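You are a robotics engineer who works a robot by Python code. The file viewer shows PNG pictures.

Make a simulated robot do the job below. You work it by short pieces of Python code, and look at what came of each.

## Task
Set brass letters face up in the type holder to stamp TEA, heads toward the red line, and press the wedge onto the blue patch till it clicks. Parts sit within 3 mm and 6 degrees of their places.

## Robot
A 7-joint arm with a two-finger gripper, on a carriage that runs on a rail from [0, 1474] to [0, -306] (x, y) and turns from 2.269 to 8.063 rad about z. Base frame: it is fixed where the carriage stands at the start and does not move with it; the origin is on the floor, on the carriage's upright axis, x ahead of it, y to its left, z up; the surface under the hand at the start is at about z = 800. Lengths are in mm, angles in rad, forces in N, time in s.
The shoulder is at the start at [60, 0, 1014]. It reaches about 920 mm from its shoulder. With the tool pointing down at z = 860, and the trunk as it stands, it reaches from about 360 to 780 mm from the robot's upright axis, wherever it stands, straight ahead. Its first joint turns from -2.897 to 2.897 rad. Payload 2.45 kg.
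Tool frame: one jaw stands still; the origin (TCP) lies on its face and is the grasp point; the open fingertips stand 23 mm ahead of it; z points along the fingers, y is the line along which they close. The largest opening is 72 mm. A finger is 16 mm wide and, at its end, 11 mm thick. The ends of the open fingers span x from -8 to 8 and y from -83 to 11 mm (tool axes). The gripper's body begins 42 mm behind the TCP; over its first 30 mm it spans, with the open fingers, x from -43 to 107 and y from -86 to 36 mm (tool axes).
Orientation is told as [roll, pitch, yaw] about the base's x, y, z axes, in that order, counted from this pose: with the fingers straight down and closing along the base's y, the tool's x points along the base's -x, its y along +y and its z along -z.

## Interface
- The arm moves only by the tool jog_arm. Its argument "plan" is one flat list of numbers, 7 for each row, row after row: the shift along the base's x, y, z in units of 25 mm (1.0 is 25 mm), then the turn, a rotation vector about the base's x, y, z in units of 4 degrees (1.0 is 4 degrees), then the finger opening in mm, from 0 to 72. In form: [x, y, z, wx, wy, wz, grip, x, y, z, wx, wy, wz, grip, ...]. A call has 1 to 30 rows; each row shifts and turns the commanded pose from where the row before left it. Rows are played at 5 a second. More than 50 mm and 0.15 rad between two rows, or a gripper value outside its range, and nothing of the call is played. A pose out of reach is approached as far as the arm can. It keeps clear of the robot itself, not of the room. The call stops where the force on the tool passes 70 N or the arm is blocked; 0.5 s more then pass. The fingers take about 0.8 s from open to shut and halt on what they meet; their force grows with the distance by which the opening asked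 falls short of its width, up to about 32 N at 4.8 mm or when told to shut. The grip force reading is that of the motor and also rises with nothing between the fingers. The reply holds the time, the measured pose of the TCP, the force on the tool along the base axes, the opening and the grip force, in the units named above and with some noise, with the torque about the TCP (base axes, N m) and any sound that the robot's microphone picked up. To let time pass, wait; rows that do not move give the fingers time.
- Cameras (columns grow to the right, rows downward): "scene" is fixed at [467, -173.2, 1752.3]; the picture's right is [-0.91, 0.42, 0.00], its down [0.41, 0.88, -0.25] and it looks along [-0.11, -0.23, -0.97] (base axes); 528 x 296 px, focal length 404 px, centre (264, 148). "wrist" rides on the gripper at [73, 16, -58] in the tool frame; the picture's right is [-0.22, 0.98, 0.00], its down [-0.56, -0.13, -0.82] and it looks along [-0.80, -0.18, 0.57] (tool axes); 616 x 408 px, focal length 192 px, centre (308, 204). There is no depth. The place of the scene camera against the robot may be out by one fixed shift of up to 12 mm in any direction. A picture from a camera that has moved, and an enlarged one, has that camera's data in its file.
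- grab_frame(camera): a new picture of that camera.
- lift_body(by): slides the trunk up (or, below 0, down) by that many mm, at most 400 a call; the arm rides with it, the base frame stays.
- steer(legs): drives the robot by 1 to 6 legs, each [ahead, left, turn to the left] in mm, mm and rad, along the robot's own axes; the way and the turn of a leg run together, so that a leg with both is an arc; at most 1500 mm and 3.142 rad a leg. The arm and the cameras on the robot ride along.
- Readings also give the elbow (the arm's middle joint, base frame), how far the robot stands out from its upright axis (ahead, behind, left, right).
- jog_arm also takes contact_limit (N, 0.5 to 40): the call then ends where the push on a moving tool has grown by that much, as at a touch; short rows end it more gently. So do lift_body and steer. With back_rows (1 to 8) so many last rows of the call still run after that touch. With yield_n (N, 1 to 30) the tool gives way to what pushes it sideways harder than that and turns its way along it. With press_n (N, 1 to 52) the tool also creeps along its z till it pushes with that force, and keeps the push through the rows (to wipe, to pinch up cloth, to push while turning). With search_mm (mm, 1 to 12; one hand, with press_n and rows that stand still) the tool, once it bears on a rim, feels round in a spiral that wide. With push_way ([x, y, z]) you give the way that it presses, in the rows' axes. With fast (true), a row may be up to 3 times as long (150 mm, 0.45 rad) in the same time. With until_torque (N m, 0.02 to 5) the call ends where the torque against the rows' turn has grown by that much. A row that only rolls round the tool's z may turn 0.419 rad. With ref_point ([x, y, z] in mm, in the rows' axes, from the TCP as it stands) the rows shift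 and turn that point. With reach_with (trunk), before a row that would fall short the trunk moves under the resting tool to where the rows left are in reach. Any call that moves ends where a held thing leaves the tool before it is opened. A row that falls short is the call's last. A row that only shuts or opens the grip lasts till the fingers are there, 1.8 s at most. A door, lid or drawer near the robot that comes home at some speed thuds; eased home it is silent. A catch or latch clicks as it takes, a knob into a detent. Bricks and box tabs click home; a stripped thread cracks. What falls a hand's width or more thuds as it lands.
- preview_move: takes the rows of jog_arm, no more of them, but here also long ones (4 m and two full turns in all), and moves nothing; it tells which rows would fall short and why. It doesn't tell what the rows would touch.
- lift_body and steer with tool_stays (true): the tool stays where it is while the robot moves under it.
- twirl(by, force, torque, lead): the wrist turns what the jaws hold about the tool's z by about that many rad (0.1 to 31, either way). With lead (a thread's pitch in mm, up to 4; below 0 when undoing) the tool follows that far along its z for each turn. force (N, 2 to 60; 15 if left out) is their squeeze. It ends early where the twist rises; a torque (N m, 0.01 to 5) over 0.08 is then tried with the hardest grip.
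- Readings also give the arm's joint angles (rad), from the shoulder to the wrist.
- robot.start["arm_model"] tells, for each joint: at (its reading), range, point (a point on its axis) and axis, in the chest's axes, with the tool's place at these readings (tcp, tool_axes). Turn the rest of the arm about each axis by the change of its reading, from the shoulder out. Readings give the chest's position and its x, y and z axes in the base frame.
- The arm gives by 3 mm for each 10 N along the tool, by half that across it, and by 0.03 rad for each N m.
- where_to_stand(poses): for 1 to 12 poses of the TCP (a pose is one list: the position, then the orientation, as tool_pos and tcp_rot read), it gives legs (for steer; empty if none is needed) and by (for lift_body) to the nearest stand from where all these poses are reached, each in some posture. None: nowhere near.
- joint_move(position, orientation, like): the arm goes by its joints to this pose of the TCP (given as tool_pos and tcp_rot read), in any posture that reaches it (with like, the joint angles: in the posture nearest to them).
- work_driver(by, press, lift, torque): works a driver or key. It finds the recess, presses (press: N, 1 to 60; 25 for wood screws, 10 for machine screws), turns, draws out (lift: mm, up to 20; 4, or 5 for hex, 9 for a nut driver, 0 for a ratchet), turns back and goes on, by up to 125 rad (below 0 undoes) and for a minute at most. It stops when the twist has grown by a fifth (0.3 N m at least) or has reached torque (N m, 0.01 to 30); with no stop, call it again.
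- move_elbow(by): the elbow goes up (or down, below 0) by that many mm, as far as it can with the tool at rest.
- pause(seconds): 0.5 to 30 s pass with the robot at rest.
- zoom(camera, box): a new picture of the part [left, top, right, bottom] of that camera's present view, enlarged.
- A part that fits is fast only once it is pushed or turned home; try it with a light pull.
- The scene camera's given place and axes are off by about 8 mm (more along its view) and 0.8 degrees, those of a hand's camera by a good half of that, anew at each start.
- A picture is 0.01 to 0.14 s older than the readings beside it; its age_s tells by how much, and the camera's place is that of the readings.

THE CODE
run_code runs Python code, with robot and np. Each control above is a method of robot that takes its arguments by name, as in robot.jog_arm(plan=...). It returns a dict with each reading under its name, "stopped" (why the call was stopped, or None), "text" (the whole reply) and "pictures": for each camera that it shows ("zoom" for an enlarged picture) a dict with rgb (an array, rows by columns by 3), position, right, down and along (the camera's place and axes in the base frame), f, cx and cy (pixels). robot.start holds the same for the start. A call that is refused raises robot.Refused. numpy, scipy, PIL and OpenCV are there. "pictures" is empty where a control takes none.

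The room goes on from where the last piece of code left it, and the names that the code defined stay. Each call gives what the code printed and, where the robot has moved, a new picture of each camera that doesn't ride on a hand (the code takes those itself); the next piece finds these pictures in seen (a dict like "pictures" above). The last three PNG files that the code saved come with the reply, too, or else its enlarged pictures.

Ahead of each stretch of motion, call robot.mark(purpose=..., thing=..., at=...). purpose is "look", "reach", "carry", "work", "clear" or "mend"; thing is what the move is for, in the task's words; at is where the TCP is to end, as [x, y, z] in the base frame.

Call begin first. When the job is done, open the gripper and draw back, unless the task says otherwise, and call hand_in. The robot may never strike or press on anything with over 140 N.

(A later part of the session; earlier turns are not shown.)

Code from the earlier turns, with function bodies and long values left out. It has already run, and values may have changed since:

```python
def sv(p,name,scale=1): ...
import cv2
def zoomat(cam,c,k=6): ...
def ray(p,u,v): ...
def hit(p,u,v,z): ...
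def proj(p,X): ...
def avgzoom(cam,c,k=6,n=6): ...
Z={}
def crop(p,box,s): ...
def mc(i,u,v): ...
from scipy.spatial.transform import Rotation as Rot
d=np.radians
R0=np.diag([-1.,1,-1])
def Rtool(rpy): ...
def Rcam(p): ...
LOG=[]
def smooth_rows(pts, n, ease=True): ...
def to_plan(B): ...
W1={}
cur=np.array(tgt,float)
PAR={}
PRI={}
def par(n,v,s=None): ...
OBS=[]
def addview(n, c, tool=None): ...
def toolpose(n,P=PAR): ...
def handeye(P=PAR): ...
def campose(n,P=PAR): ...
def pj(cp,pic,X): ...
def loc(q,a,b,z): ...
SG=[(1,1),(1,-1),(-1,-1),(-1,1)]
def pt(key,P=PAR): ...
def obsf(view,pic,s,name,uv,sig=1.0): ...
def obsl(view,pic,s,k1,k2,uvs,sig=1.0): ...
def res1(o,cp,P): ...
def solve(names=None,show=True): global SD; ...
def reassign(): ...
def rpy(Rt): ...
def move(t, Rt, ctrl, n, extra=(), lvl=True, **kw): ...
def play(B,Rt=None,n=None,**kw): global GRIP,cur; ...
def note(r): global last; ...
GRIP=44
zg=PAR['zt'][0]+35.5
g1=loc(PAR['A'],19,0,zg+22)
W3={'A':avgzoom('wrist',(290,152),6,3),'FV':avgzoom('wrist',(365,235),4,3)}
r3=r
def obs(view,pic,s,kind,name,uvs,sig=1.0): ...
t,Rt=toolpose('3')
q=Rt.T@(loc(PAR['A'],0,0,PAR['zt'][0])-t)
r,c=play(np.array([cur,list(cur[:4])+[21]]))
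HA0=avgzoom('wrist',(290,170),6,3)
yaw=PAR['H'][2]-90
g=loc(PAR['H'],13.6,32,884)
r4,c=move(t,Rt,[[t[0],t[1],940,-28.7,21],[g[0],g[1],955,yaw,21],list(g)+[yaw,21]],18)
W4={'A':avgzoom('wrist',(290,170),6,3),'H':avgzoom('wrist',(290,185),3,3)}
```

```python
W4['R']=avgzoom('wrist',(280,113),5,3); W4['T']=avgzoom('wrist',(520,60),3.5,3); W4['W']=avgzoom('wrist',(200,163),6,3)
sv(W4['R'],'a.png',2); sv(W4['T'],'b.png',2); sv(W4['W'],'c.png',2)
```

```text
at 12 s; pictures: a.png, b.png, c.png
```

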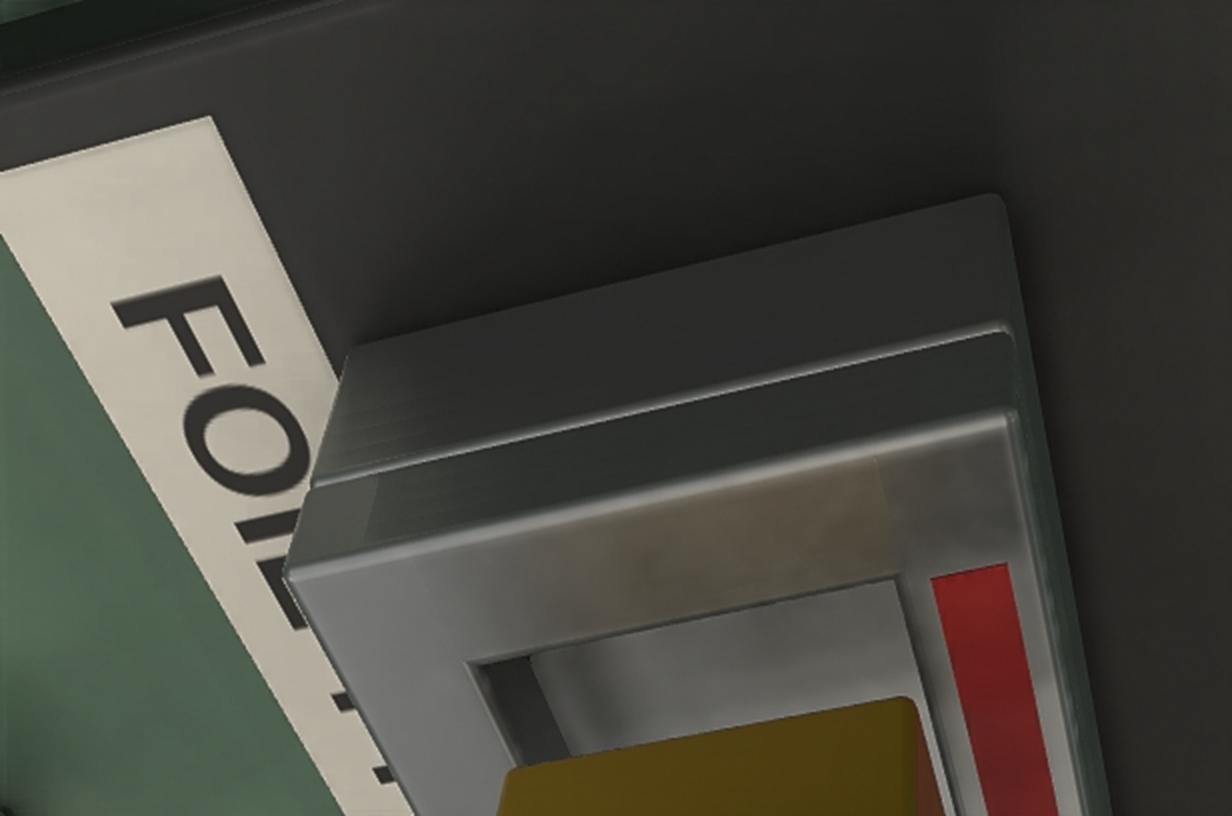

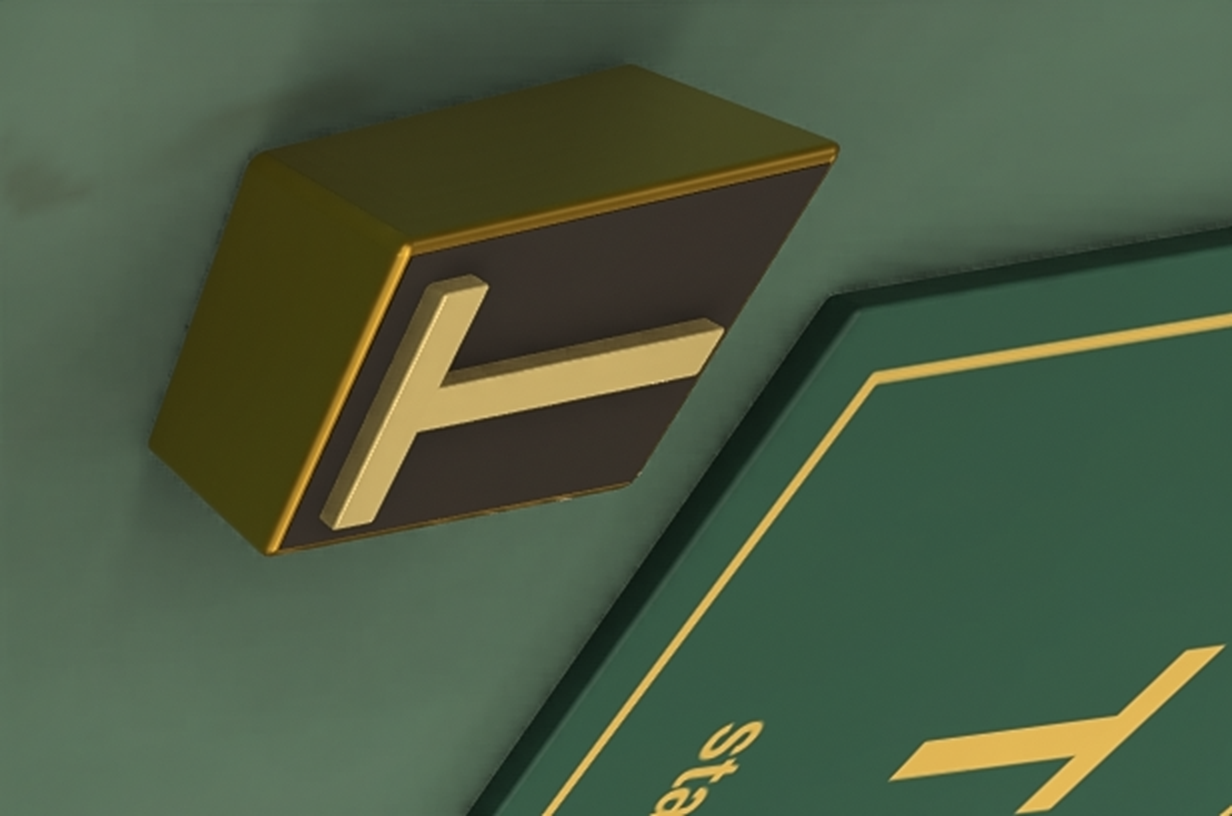

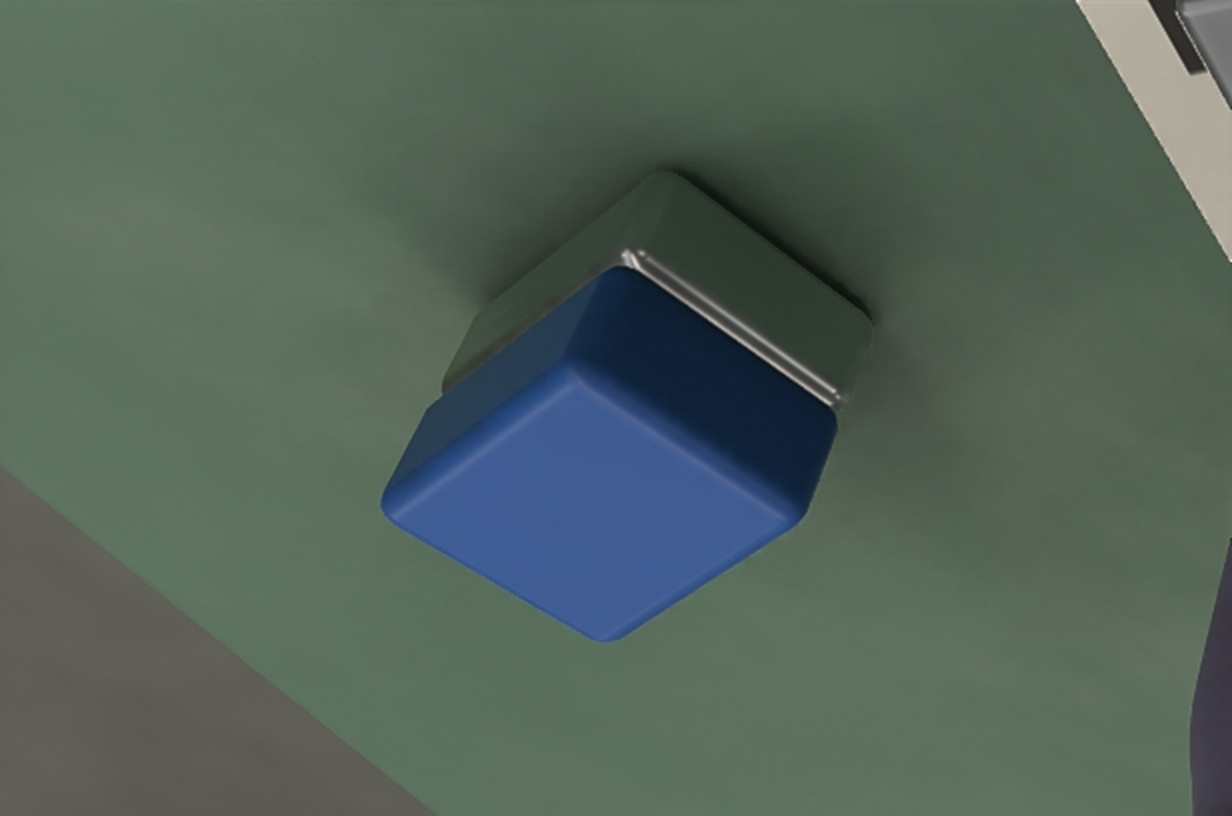

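```python
_pt0=pt
def heldpose(n,P=PAR):
    q=P[n]; return q[:3],cv2.Rodrigues(q[3:].copy())[0]
def pt(key,P=PAR):
    k=key[0]
    if k in('hd','hb'):
        sa,sb=SG[key[2]]; L,W,H,e=P['dim']; o,Rh=heldpose(key[1],P)
        v=[sb*(W/2-e),sa*(L/2-e),-H] if k=='hd' else [sb*(W/2-.2),sa*(L/2-.2),-.2]
        return o+Rh@np.array(v)
    if k=='in':
        sa,sb=SG[key[2]]; H=P['H']; return loc(H,sa*(P['pk'][0]/2-P['bev'][0]+.1),sb*(P['pk'][1]/2-P['bev'][0]+.1),H[3]-.4)
    return _pt0(key,P)
par('hA',[0,-13.6,35.3,0,0,0],[1,.5,1,.006,.01,.004])
obs('tool',W4['A'],2,'hd','hA',[(325,485),(839,402),(465,722)]); obs('tool',W4['A'],2,'hb','hA',[(365,158),(854,68)],2)
obs('4',W4['R'],2,'red','',[(931,578),(1007,562)]); obs('4',W4['R'],2,'lab','',[(211,116)]); obs('4',W4['R'],2,'out','',[(284,577),(1015,410)],3); obs('4',W4['R'],2,'pk','',[(466,661),(903,571)],2)
obsl('4',W4['R'],2,('in','',0),('in','',3),[(540,655),(880,582)]); obsl('4',W4['R'],2,('in','',0),('in','',1),[(894,588),(946,790)])
obsl('4',W4['A'],2,('red','',0),('red','',1),[(1033,243)]); obsl('4',W4['A'],2,('red','',3),('red','',2),[(951,250)])
obs('4',W4['A'],2,'fl','',[(736,780)],2); obs('4',W4['H'],2,'pk','',[(671,551)],1.5); obs('4',W4['H'],2,'out','',[(639,583)],1.5)
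obs('4',W4['T'],2,'d','T',[(412,256),(829,163),(630,482),(279,549)],1.5); obs('4',W4['T'],2,'b','T',[(147,446),(254,153),(634,62)],3)
obsf('4',W4['T'],2,'c1',(872,372),1.5)
solve(show=['he','zt','dim','H','pk','bev','out','blue','hA','v_4','T','E'])
def held_in_holder(view,h):
    t,Rt=toolpose(view); o,Rh=heldpose(h); X=t+Rt@o; H=PAR['H']
    Rz=Rot.from_euler('z',-d(H[2])).as_matrix(); q=Rz@(X-[H[0],H[1],H[3]])
    print('tool',t,np.degrees(rpy(Rt)),'held bottom centre in holder',q,'held rpy',np.degrees(rpy(Rz@Rt@Rh)))
    return q
held_in_holder('4','hA')
```

```text
rms 0.4648601223500408
he [13.2487, -0.2309, -8.2521, 0.0021, -0.0026, 0.0004] +- [0.509, 0.276, 0.573, 0.001, 0.001, 0.002]
zt [800.5667] +- [0.778]
dim [27.8312, 21.7812, 23.8639, 0.9776] +- [0.132, 0.129, 0.133, 0.06]
H [469.7142, -566.1102, -0.0303, 840.3252] +- [0.71, 0.952, 0.145, 0.77]
pk [30.1637, 88.9668, 9.5519] +- [0.167, 0.323, 0.322]
bev [0.8072] +- [0.11]
out [47.6485, 106.409] +- [0.236, 0.428]
blue [-23.5809] +- [0.262]
hA [0.0634, -13.7203, 35.2087, -0.0032, -0.0028, -0.0002] +- [0.477, 0.238, 0.559, 0.004, 0.006, 0.003]
v_4 [0.2382, -0.3373, -0.2348, 0.0002, 0.0002, 0.0013] +- [0.662, 0.64, 0.458, 0.002, 0.002, 0.001]
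T [598.7413, -512.1037, 178.3323] +- [0.683, 0.996, 0.263]
E [615.6877, -287.2063, -163.3239] +- [0.607, 0.753, 0.318]
tool [ 484.81 -535.    884.39] [  0.16   0.06 -90.34] held bottom centre in holder [ 1.46 31.29  8.82] held rpy [  0.34  -0.1  -90.29]
at 12 s; pictures: none, as the robot has not moved
```

```python
PRI['dim']=(np.array([28,22,24,1.]),np.array([.08,.08,.08,.1]))
t,Rt=toolpose('4')
g=t+[-1.46,0.4,-7.3]
r5,c=move(t,Rt,[[g[0],g[1],g[2]+3,-90.03,21],list(g)+[-90.03,21]],3)
addview('5',c,r5)
W5={'R':avgzoom('wrist',(280,135),5,3),'H':avgzoom('wrist',(290,190),5,3)}
sv(W5['R'],'a.png',2); sv(W5['H'],'b.png',2)
```

```text
None | time_s: 13.5; tool_pos: [484.4, -533.5, 877.3]; tcp_rot: [0.006, 0.0, -1.57]; ft_force: [-0.4, -0.7, -0.9]; ft_torque: [-0.03, -0.02, 0.02]; grip_width: 27.0; grip_force: 31.0; joint angles: [0.48, 0.766, -0.29, 1.71, 0.099, 0.824, 0.424]
at 13 s; pictures: scene, a.png, b.png
```

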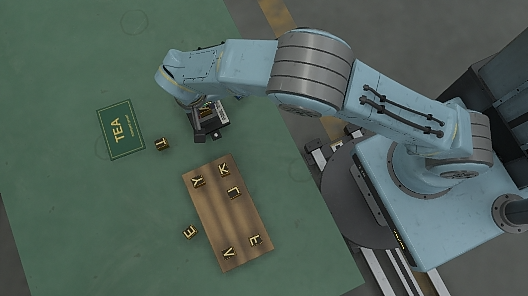

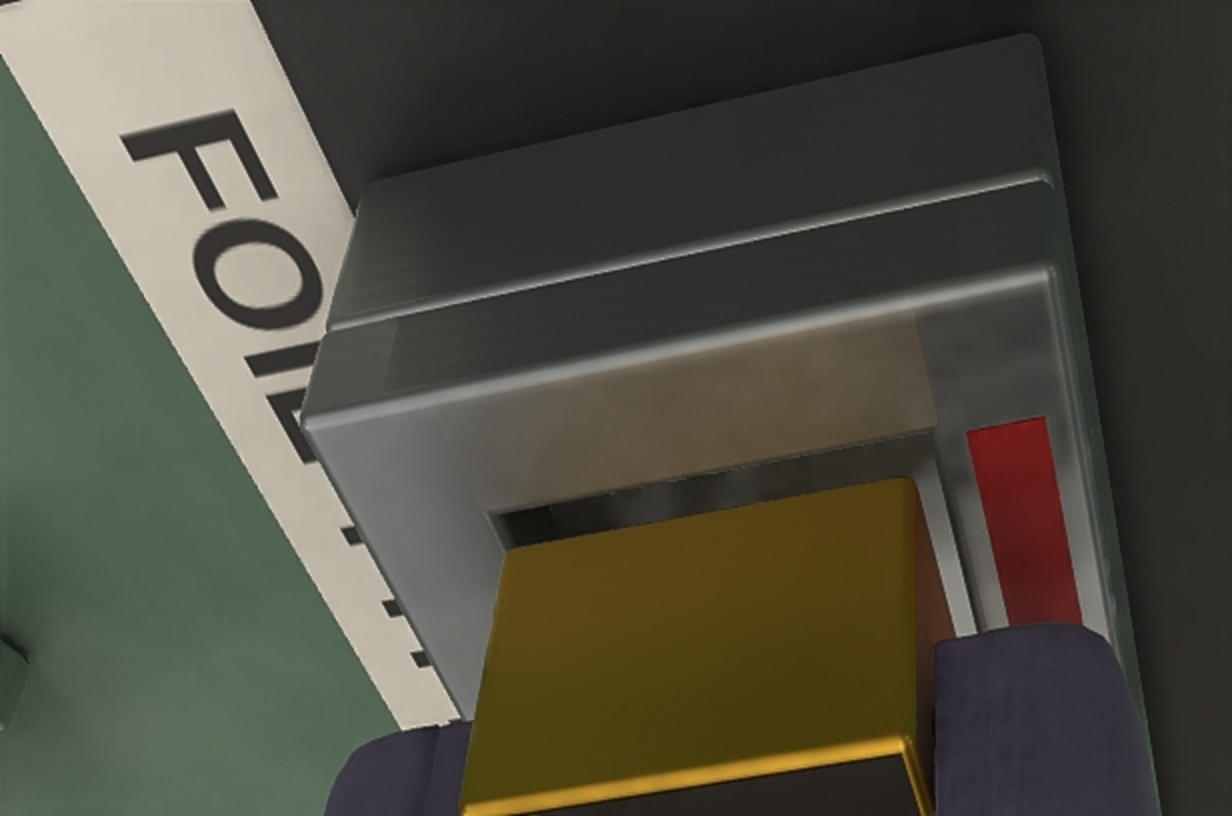

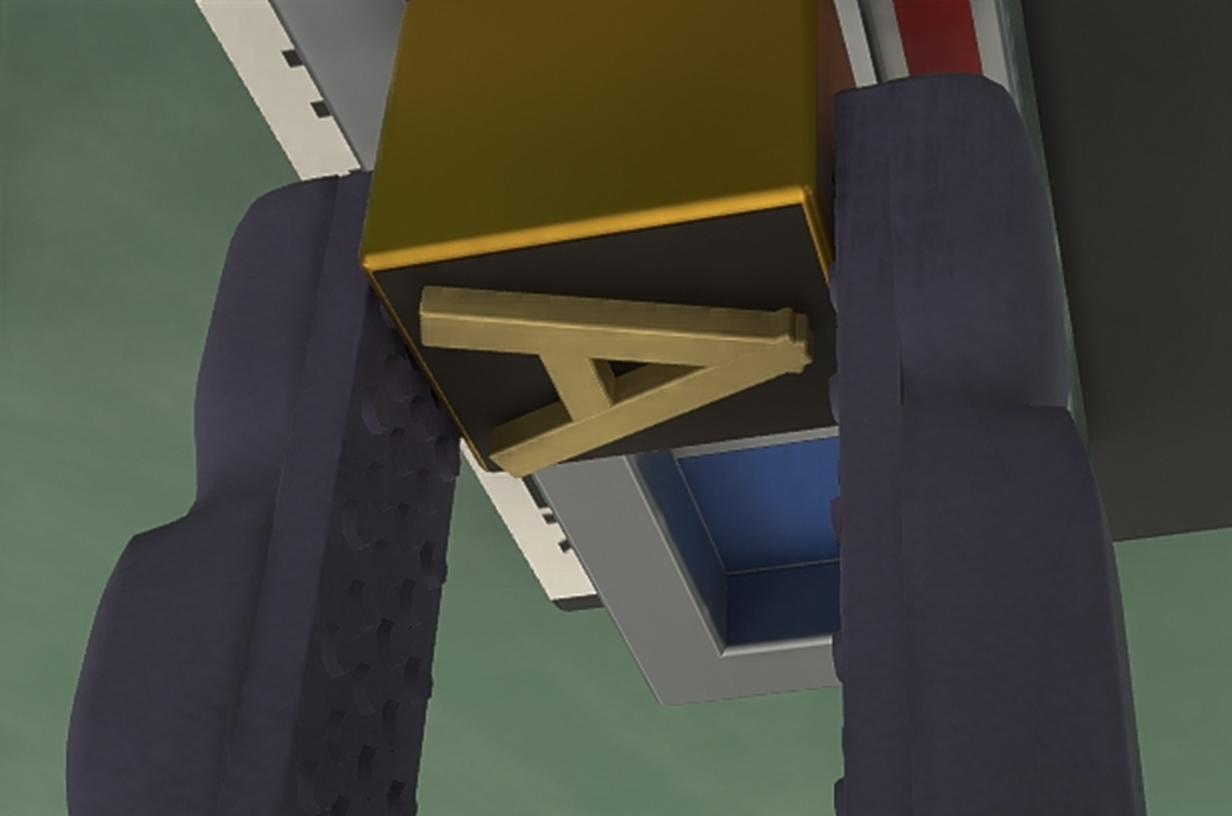

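```python
obs('5',W5['R'],2,'red','',[(967,432),(1045,417)]); obs('5',W5['R'],2,'out','',[(302,422),(1054,264)],3); obs('5',W5['R'],2,'pk','',[(486,512),(939,423)],2)
obsl('5',W5['R'],2,('in','',0),('in','',3),[(552,506),(900,437)]); obsl('5',W5['R'],2,('in','',0),('in','',1),[(936,462),(975,630)])
obsl('5',W5['R'],2,('red','',0),('red','',1),[(1081,622)]); obsl('5',W5['R'],2,('red','',3),('red','',2),[(1010,625)])
obs('5',W5['H'],2,'fl','',[(727,574)],2); obs('5',W5['H'],2,'pk','',[(722,657)],1.5); obs('5',W5['H'],2,'out','',[(663,706)],2); obs('5',W5['H'],2,'lab','',[(555,601)])
obsl('5',W5['H'],2,('blue','',0),('blue','',2),[(680,458),(836,437)])
solve(show=['he','zt','dim','H','pk','bev','out','blue','hA','v_5'])
held_in_holder('4','hA'); q=held_in_holder('5','hA')
```

```text
rms 0.4730376981683794
he [13.2509, -0.2543, -8.3244, 0.0023, -0.0022, -0.0001] +- [0.5, 0.256, 0.56, 0.001, 0.001, 0.002]
zt [800.2249] +- [0.728]
dim [27.9839, 21.9399, 23.9563, 1.0339] +- [0.06, 0.061, 0.071, 0.032]
H [470.1235, -566.8422, 0.022, 840.0499] +- [0.61, 0.819, 0.138, 0.723]
pk [30.277, 89.2328, 9.6931] +- [0.148, 0.285, 0.263]
bev [0.8051] +- [0.09]
out [47.7825, 106.7973] +- [0.216, 0.381]
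blue [-23.6512] +- [0.245]
hA [-0.147, -13.7873, 35.4313, -0.0031, -0.0038, -0.0003] +- [0.466, 0.236, 0.544, 0.004, 0.006, 0.003]
v_5 [-0.5679, 0.0785, -0.2553, 0.0007, -0.0, -0.0003] +- [0.551, 0.524, 0.488, 0.002, 0.002, 0.002]
tool [ 485.25 -535.48  884.32] [  0.16   0.05 -90.33] held bottom centre in holder [ 1.45 31.33  8.8 ] held rpy [  0.34  -0.16 -90.34]
tool [ 483.23 -534.4   877.59] [  0.31   0.09 -89.88] held bottom centre in holder [-0.48 32.33  2.03] held rpy [  0.49  -0.12 -89.88]
at 13 s; pictures: none, as the robot has not moved
```

```python
def rel(steps,**kw):
    # steps: rows of [dx,dy,dz,dyaw,grip]
    B=[np.array(list(cur[:4])+[GRIP],float)]
    for s in steps:
        b=B[-1].copy(); b[:4]+=s[:4]; b[4]=s[4]; B.append(b)
    return play(np.array(B),**kw)
r6,c=rel([[.45,-.15,-1.5,-.1,21],[0,0,-2,0,21],[0,0,-2.5,0,21],[0,.2,-2.5,0,21],[0,.2,-2,0,21],[0,0,-1.2,0,21],[0,0,-.8,0,21]],contact_limit=4)
addview('6',c,r6)
W6={'R':avgzoom('wrist',(280,150),5,3),'H':avgzoom('wrist',(290,200),5,3)}
sv(W6['R'],'a.png',2); sv(W6['H'],'b.png',2)
```

```text
None | time_s: 15.1; tool_pos: [482.7, -535.0, 865.6]; tcp_rot: [0.004, 0.0, -1.57]; ft_force: [-0.6, 0.1, 2.4]; ft_torque: [-0.04, 0.08, 0.02]; grip_width: 27.0; grip_force: 31.4; joint angles: [0.483, 0.787, -0.284, 1.71, 0.113, 0.799, 0.428]
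at 15 s; pictures: scene, a.png, b.png
```

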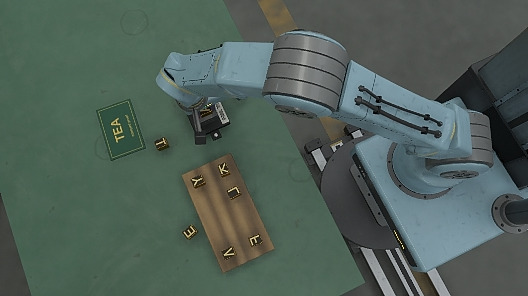

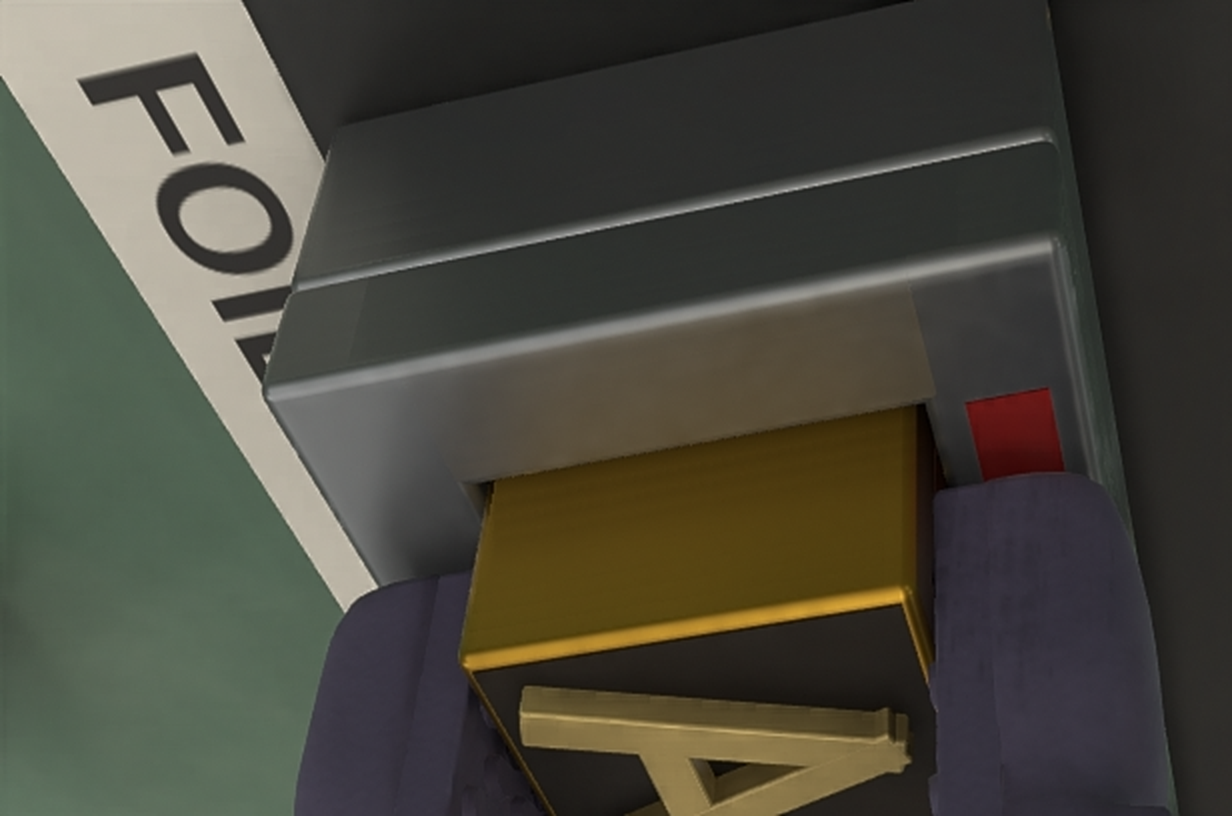

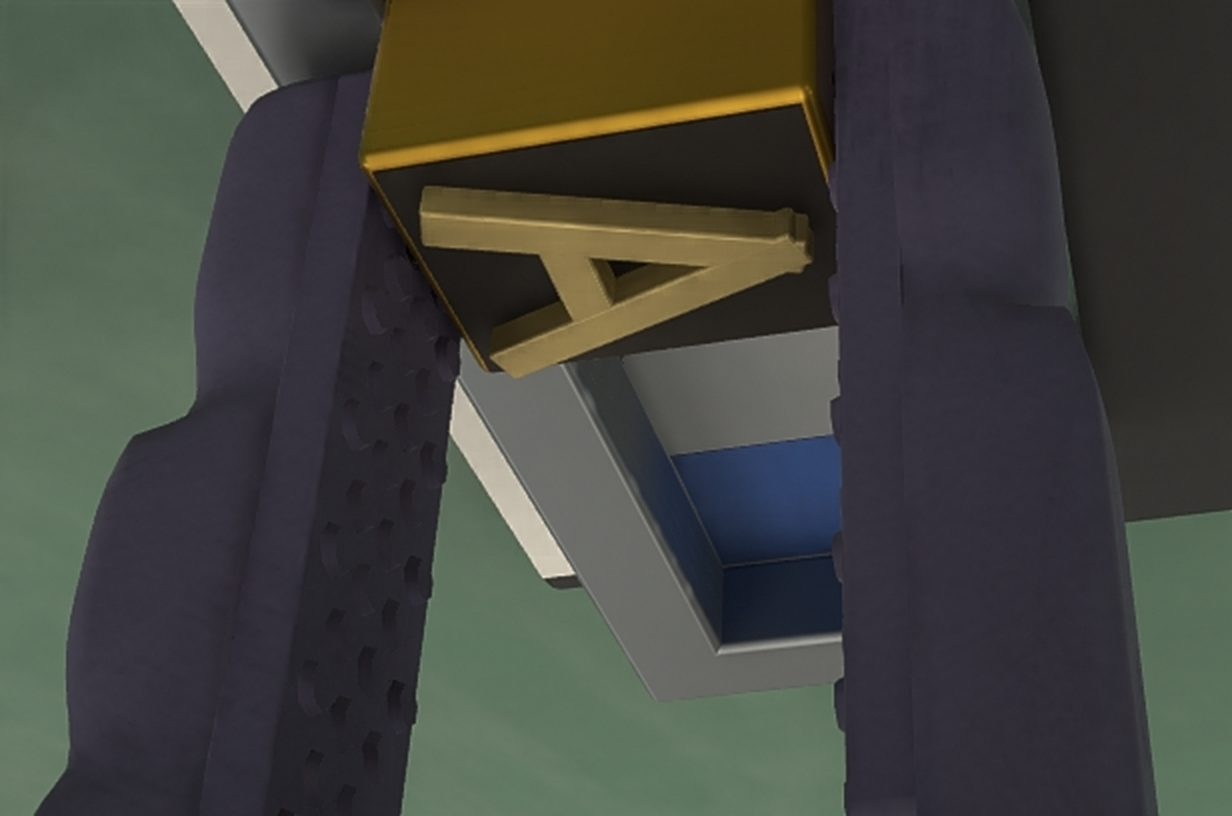

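```python
obs('6',W6['R'],2,'red','',[(966,403),(1048,388)]); obs('6',W6['R'],2,'out','',[(264,394),(1060,234)],3); obs('6',W6['R'],2,'pk','',[(461,483),(936,395)],2)
obsl('6',W6['R'],2,('in','',0),('in','',3),[(500,480),(900,408)])
obs('6',W6['H'],2,'fl','',[(722,567)],2); obs('6',W6['H'],2,'pk','',[(717,654)],1.5); obs('6',W6['H'],2,'out','',[(657,702)],2); obs('6',W6['H'],2,'lab','',[(545,579)])
obsl('6',W6['H'],2,('blue','',0),('blue','',2),[(672,456),(830,435)])
solve(names=['v_6','v_5','v_4','H','pk','bev','blue','hA','red','lab','out'],show=['H','pk','bev','hA'])
q=held_in_holder('6','hA')
```

```text
rms 0.4690237060844118
H [470.131, -566.8467, 0.0253, 840.0513] +- [0.058, 0.113, 0.041, 0.164]
pk [30.2901, 89.2311, 9.7095] +- [0.123, 0.173, 0.225]
bev [0.8113] +- [0.081]
hA [-0.147, -13.7873, 35.4313, -0.0031, -0.0038, -0.0003] +- [0.302, 0.157, 0.285, 0.004, 0.006, 0.003]
tool [ 483.61 -534.31  866.12] [  0.22   0.07 -89.86] held bottom centre in holder [-0.15 32.4  -9.42] held rpy [  0.4   -0.15 -89.87]
at 15 s; pictures: none, as the robot has not moved
```

```python
def hit2(view,pic,u,v,z):
    o,Rc=campose(view); dd=Rc@np.array([(u-pic['cx'])/pic['f'],(v-pic['cy'])/pic['f'],1]); return o+dd*(z-o[2])/dd[2]
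print('board edge',hit2('1',W1['E'],0,167,PAR['zb'][0]),hit2('1',W1['E'],616,11,PAR['zb'][0]),PAR['E'])
t,Rt=toolpose('6'); cur=np.array(list(t)+[np.degrees(rpy(Rt)[2]),21])
robot.mark(purpose='clear',thing='brass letter A',at=(t+[1.5,0,24]).tolist())
r,c=rel([[0,0,0,0,35],[1.2,0,1,0,35],[.3,0,8,0,35],[0,0,15,0,35]])
yaw=PAR['E'][2]+90; g=loc(PAR['E'],-17.5,0,862)
robot.mark(purpose='reach',thing='brass letter E',at=loc(PAR['E'],-15,0,836.5).tolist())
B=smooth_rows([cur,[cur[0]+5,cur[1]+10,925,cur[3],35],[g[0],g[1],925,yaw,35],list(g)+[yaw,35]],13)
r7,c=play(B); addview('7',c,r7)
W7={'E':avgzoom('wrist',(295,150),6,3),'L':avgzoom('wrist',(190,190),3.5,3)}
sv(c,'a.png',2); sv(W7['E'],'b.png',2); sv(W7['L'],'c.png',2)
```

```text
board edge [ 584.45 -378.78  812.18] [ 584.64 -192.89  812.18] [ 616.1  -287.28 -163.28]
None | time_s: 16.6; tool_pos: [484.7, -534.3, 889.2]; tcp_rot: [0.002, 0.0, -1.57]; ft_force: [-0.9, 0.3, 0.4]; ft_torque: [0.01, 0.0, 0.0]; grip_width: 35.0; grip_force: 0.0; joint angles: [0.471, 0.75, -0.3, 1.7, 0.082, 0.857, 0.424]
None | time_s: 19.6; tool_pos: [634.4, -280.5, 860.5]; tcp_rot: [0.0, 0.003, -1.281]; ft_force: [0.3, -1.1, 0.0]; ft_torque: [-0.02, 0.03, 0.0]; grip_width: 35.0; grip_force: 0.0; joint angles: [0.005, 0.86, -0.229, 1.541, 0.016, 0.897, 0.712]
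at 20 s; pictures: scene, a.png, b.png, c.png
```

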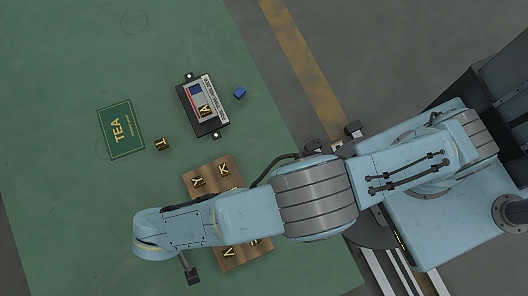

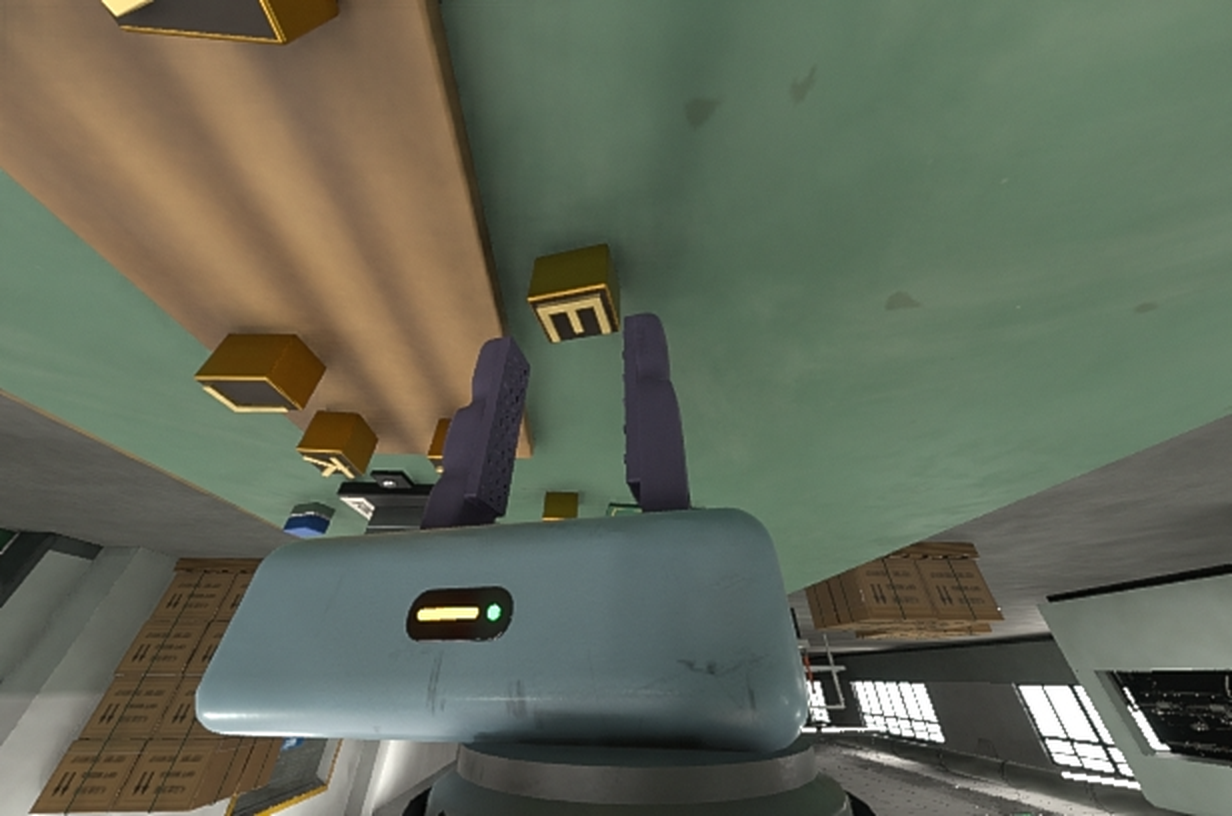

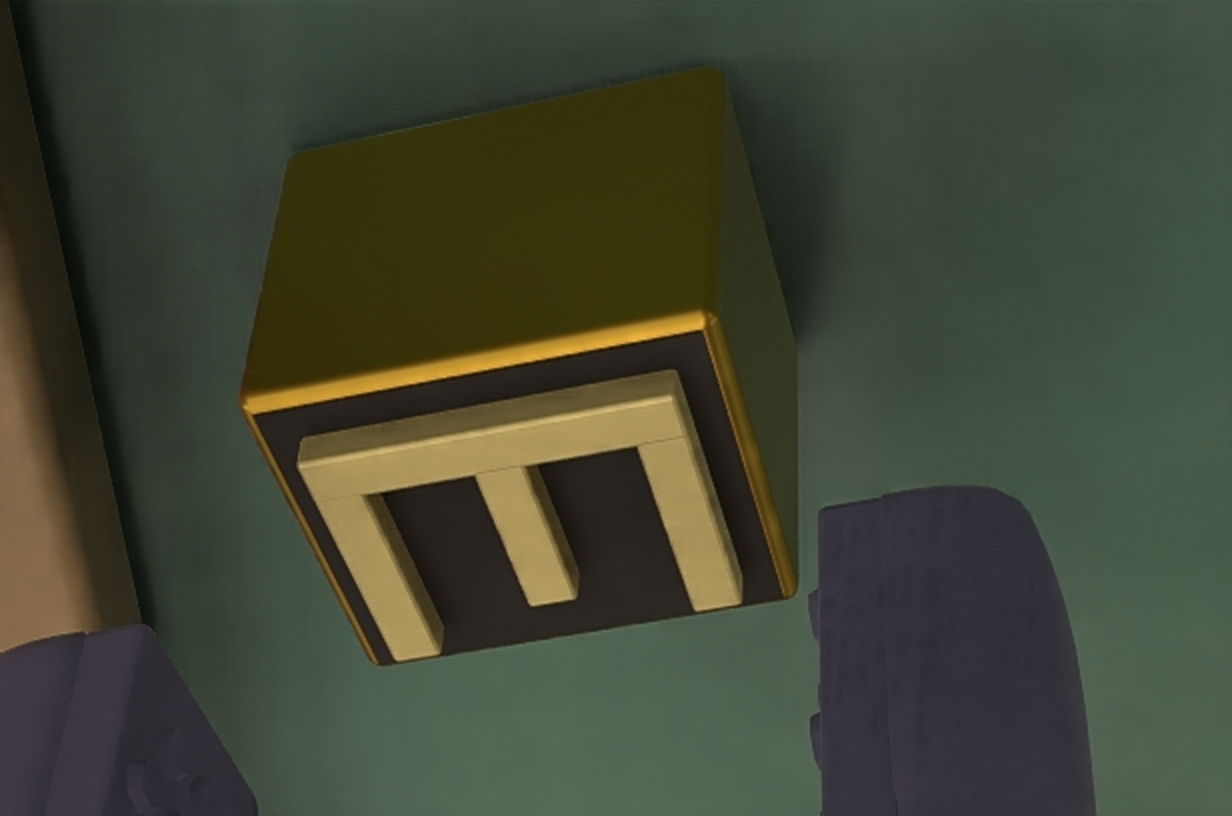

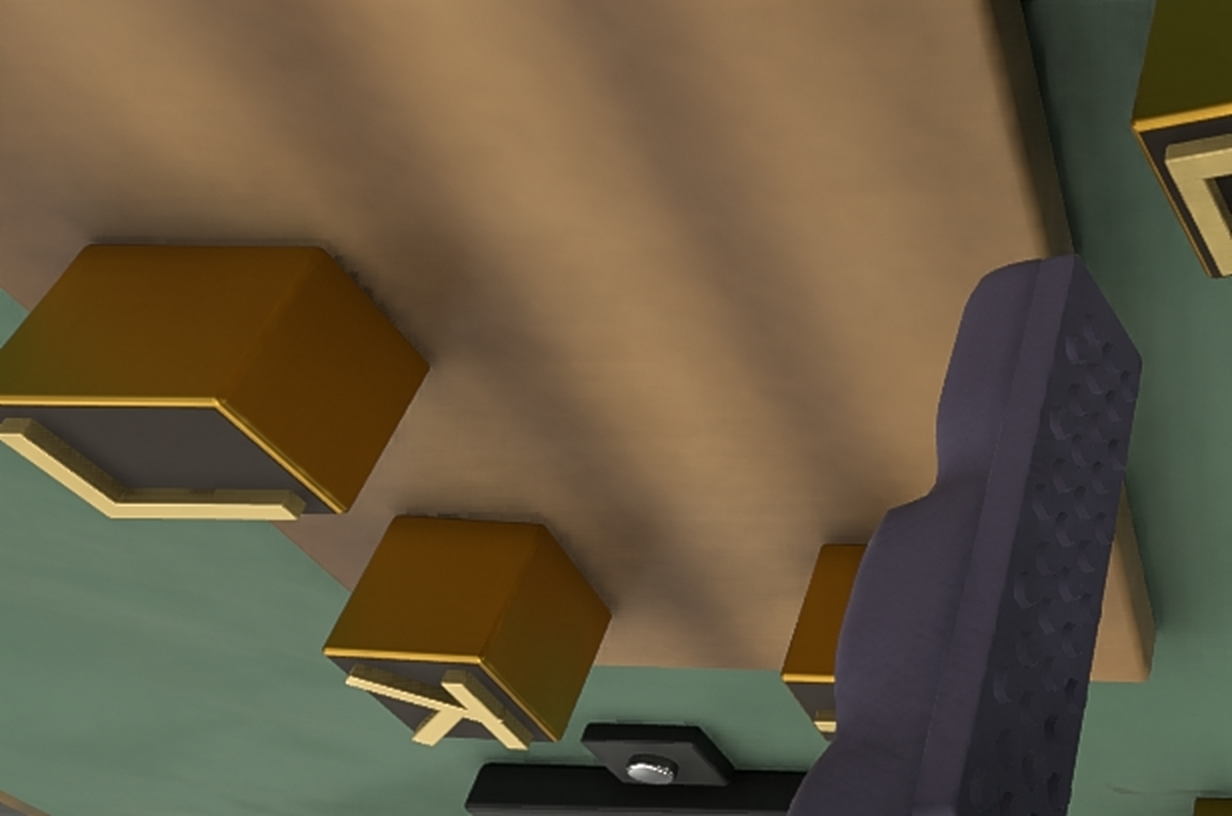

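```python
obs('7',W7['E'],2,'d','E',[(253,415),(702,329),(782,597),(381,664)]); obs('7',W7['E'],2,'b','E',[(288,155),(722,65)],2)
obs('7',W7['L'],2,'d','L',[(217,408),(338,513)]); obs('7',W7['L'],2,'d','K',[(329,657),(478,664),(551,740)]); obs('7',W7['L'],2,'d','Y',[(786,681)])
obs('7',W7['L'],2,'b','L',[(87,244),(322,246),(431,368)],2)
solve(show=['he','zt','E','v_7'])
Z['H1']=avgzoom('scene',(200,101),6); sv(Z['H1'],'b.png',3)
t,Rt=toolpose('7'); print(t,np.degrees(rpy(Rt)),Rt.T@(loc(PAR['E'],0,0,PAR['zt'][0])-t))
yaw=PAR['E'][2]+90; g=loc(PAR['E'],-15.3,0,PAR['zt'][0]+36.0)
assert np.linalg.norm((g-t)[:2])<7
r8,c=move(t,Rt,[[g[0]+1,g[1]+.3,g[2]+13,yaw,35],list(g)+[yaw,35]],5,extra=[list(g)+[yaw,35],list(g)+[yaw,21]],lvl=False)
HE0=avgzoom('wrist',(290,170),6,3); sv(HE0,'a.png',2)
```

```text
rms 0.47385454959668655
he [13.1682, -0.2158, -8.3365, 0.0021, -0.002, 0.0006] +- [0.475, 0.235, 0.545, 0.001, 0.001, 0.002]
zt [800.3491] +- [0.672]
E [616.1372, -287.3445, -163.3275] +- [0.444, 0.636, 0.217]
v_7 [-0.6052, -0.2209, -0.7424, 0.0007, -0.0004, -0.0013] +- [0.466, 0.421, 0.415, 0.002, 0.002, 0.001]
[ 633.44 -281.2   861.12] [  0.     0.24 -73.46] [ -1.21 -18.34  60.76]
None | time_s: 22.0; tool_pos: [629.4, -283.8, 836.7]; tcp_rot: [0.001, 0.005, -1.276]; ft_force: [-0.5, 0.2, -0.4]; mean force: [0.03, 0.21, 0.31]; ft_torque: [0.02, -0.01, -0.02]; grip_width: 27.2; grip_force: 31.3; joint angles: [0.017, 0.895, -0.215, 1.559, 0.042, 0.834, 0.709]
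at 22 s; pictures: scene, b.png, a.png
```

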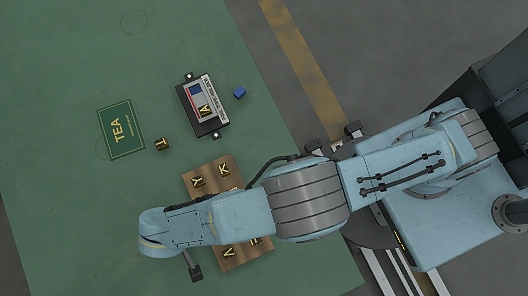

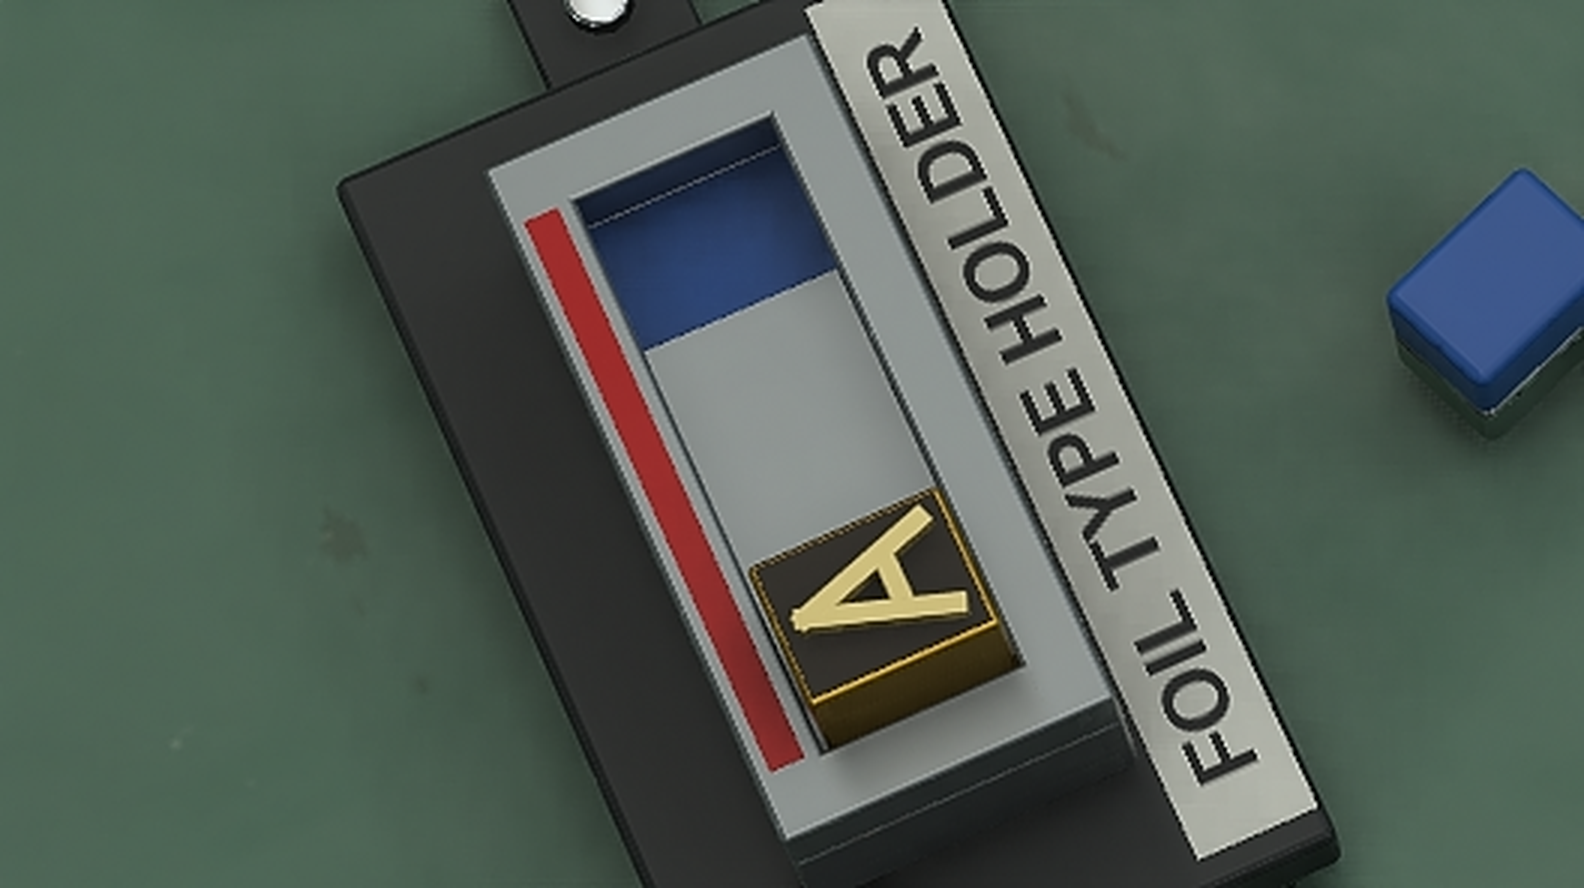

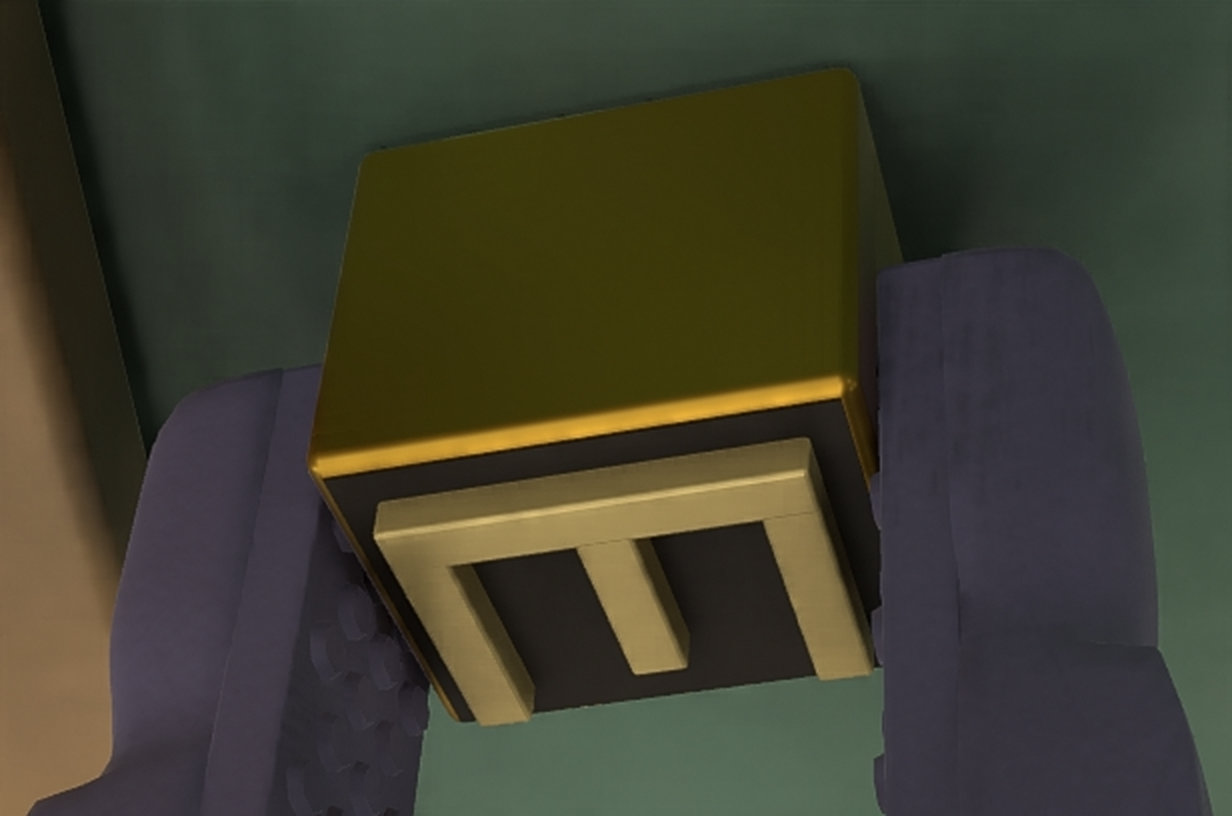

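```python
def carry_path(start,ctrl,n,yaw1,nyaw,grip):
    # path of the held part's middle; the TCP stands 13.7 mm beside it
    off=lambda y:13.7*np.array([-np.sin(d(y)),np.cos(d(y)),0])
    c0=np.array(start[:3])-off(start[3])
    P=smooth_rows([list(c0)]+[list(q) for q in ctrl],n)
    w=np.minimum(1,np.minimum(np.arange(1,nyaw+1)/3,np.arange(nyaw,0,-1)/3)); w[0]=.15
    y=start[3]+(yaw1-start[3])*np.concatenate([[0],np.cumsum(w)/w.sum(),np.ones(n-nyaw)])
    return np.array([list(P[i]+off(y[i]))+[y[i],grip] for i in range(n+1)]),P
H=PAR['H']; e0=PAR['E']
B,P=carry_path(cur,[[e0[0],e0[1],935],loc(H,10,-8,985),loc(H,0,0,925),loc(H,0,6.5,880)],28,90+H[2],23,21)
print(np.c_[P,B[:,3]][[1,2,3,4,6,8,10,12,16,20,22,23,24,25,26,27,28]], np.abs(np.diff(B[:,3])).max())
pv=robot.preview_move(plan=to_plan(B)); print(pv['text'])
assert 'every row' in pv['text']
robot.mark(purpose='carry',thing='brass letter E',at=loc(H,-13.7,10.1,866).tolist())
r9,c=play(B); addview('9',c,r9)
W9={'E':avgzoom('wrist',(290,170),6,3),'R':avgzoom('wrist',(270,85),3.5,3),'H':avgzoom('wrist',(290,200),4,3)}
sv(W9['E'],'a.png',2); sv(W9['R'],'b.png',2); sv(c,'c.png',2)
```

```text
[[ 617.24 -287.57  844.02  -72.15]
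 [ 615.99 -289.97  852.76  -66.92]
 [ 613.68 -294.59  862.31  -59.07]
 [ 610.11 -301.81  872.38  -51.23]
 [ 598.85 -324.74  892.88  -35.54]
 [ 582.38 -358.2   911.91  -19.85]
 [ 562.14 -398.92  927.32   -4.15]
 [ 540.36 -441.98  937.51   11.54]
 [ 501.65 -515.22  939.79   42.92]
 [ 478.81 -553.44  922.38   74.3 ]
 [ 473.51 -560.23  910.25   87.38]
 [ 471.99 -561.58  904.13   90.  ]
 [ 471.01 -562.03  898.26   90.  ]
 [ 470.45 -561.91  892.79   90.  ]
 [ 470.15 -561.48  887.87   90.  ]
 [ 470.03 -560.95  883.58   90.  ]
 [ 470.01 -560.44  880.     90.  ]] 7.845760436014103
every row is in reach
None | time_s: 27.9; tool_pos: [455.5, -561.9, 878.8]; tcp_rot: [-0.002, 0.0, 1.57]; ft_force: [0.0, -0.2, -1.1]; ft_torque: [0.02, 0.04, 0.0]; grip_width: 27.2; grip_force: 31.2; joint angles: [1.052, 0.789, 0.459, 1.719, -0.707, 0.869, -2.147]
at 28 s; pictures: scene, a.png, b.png, c.png
```

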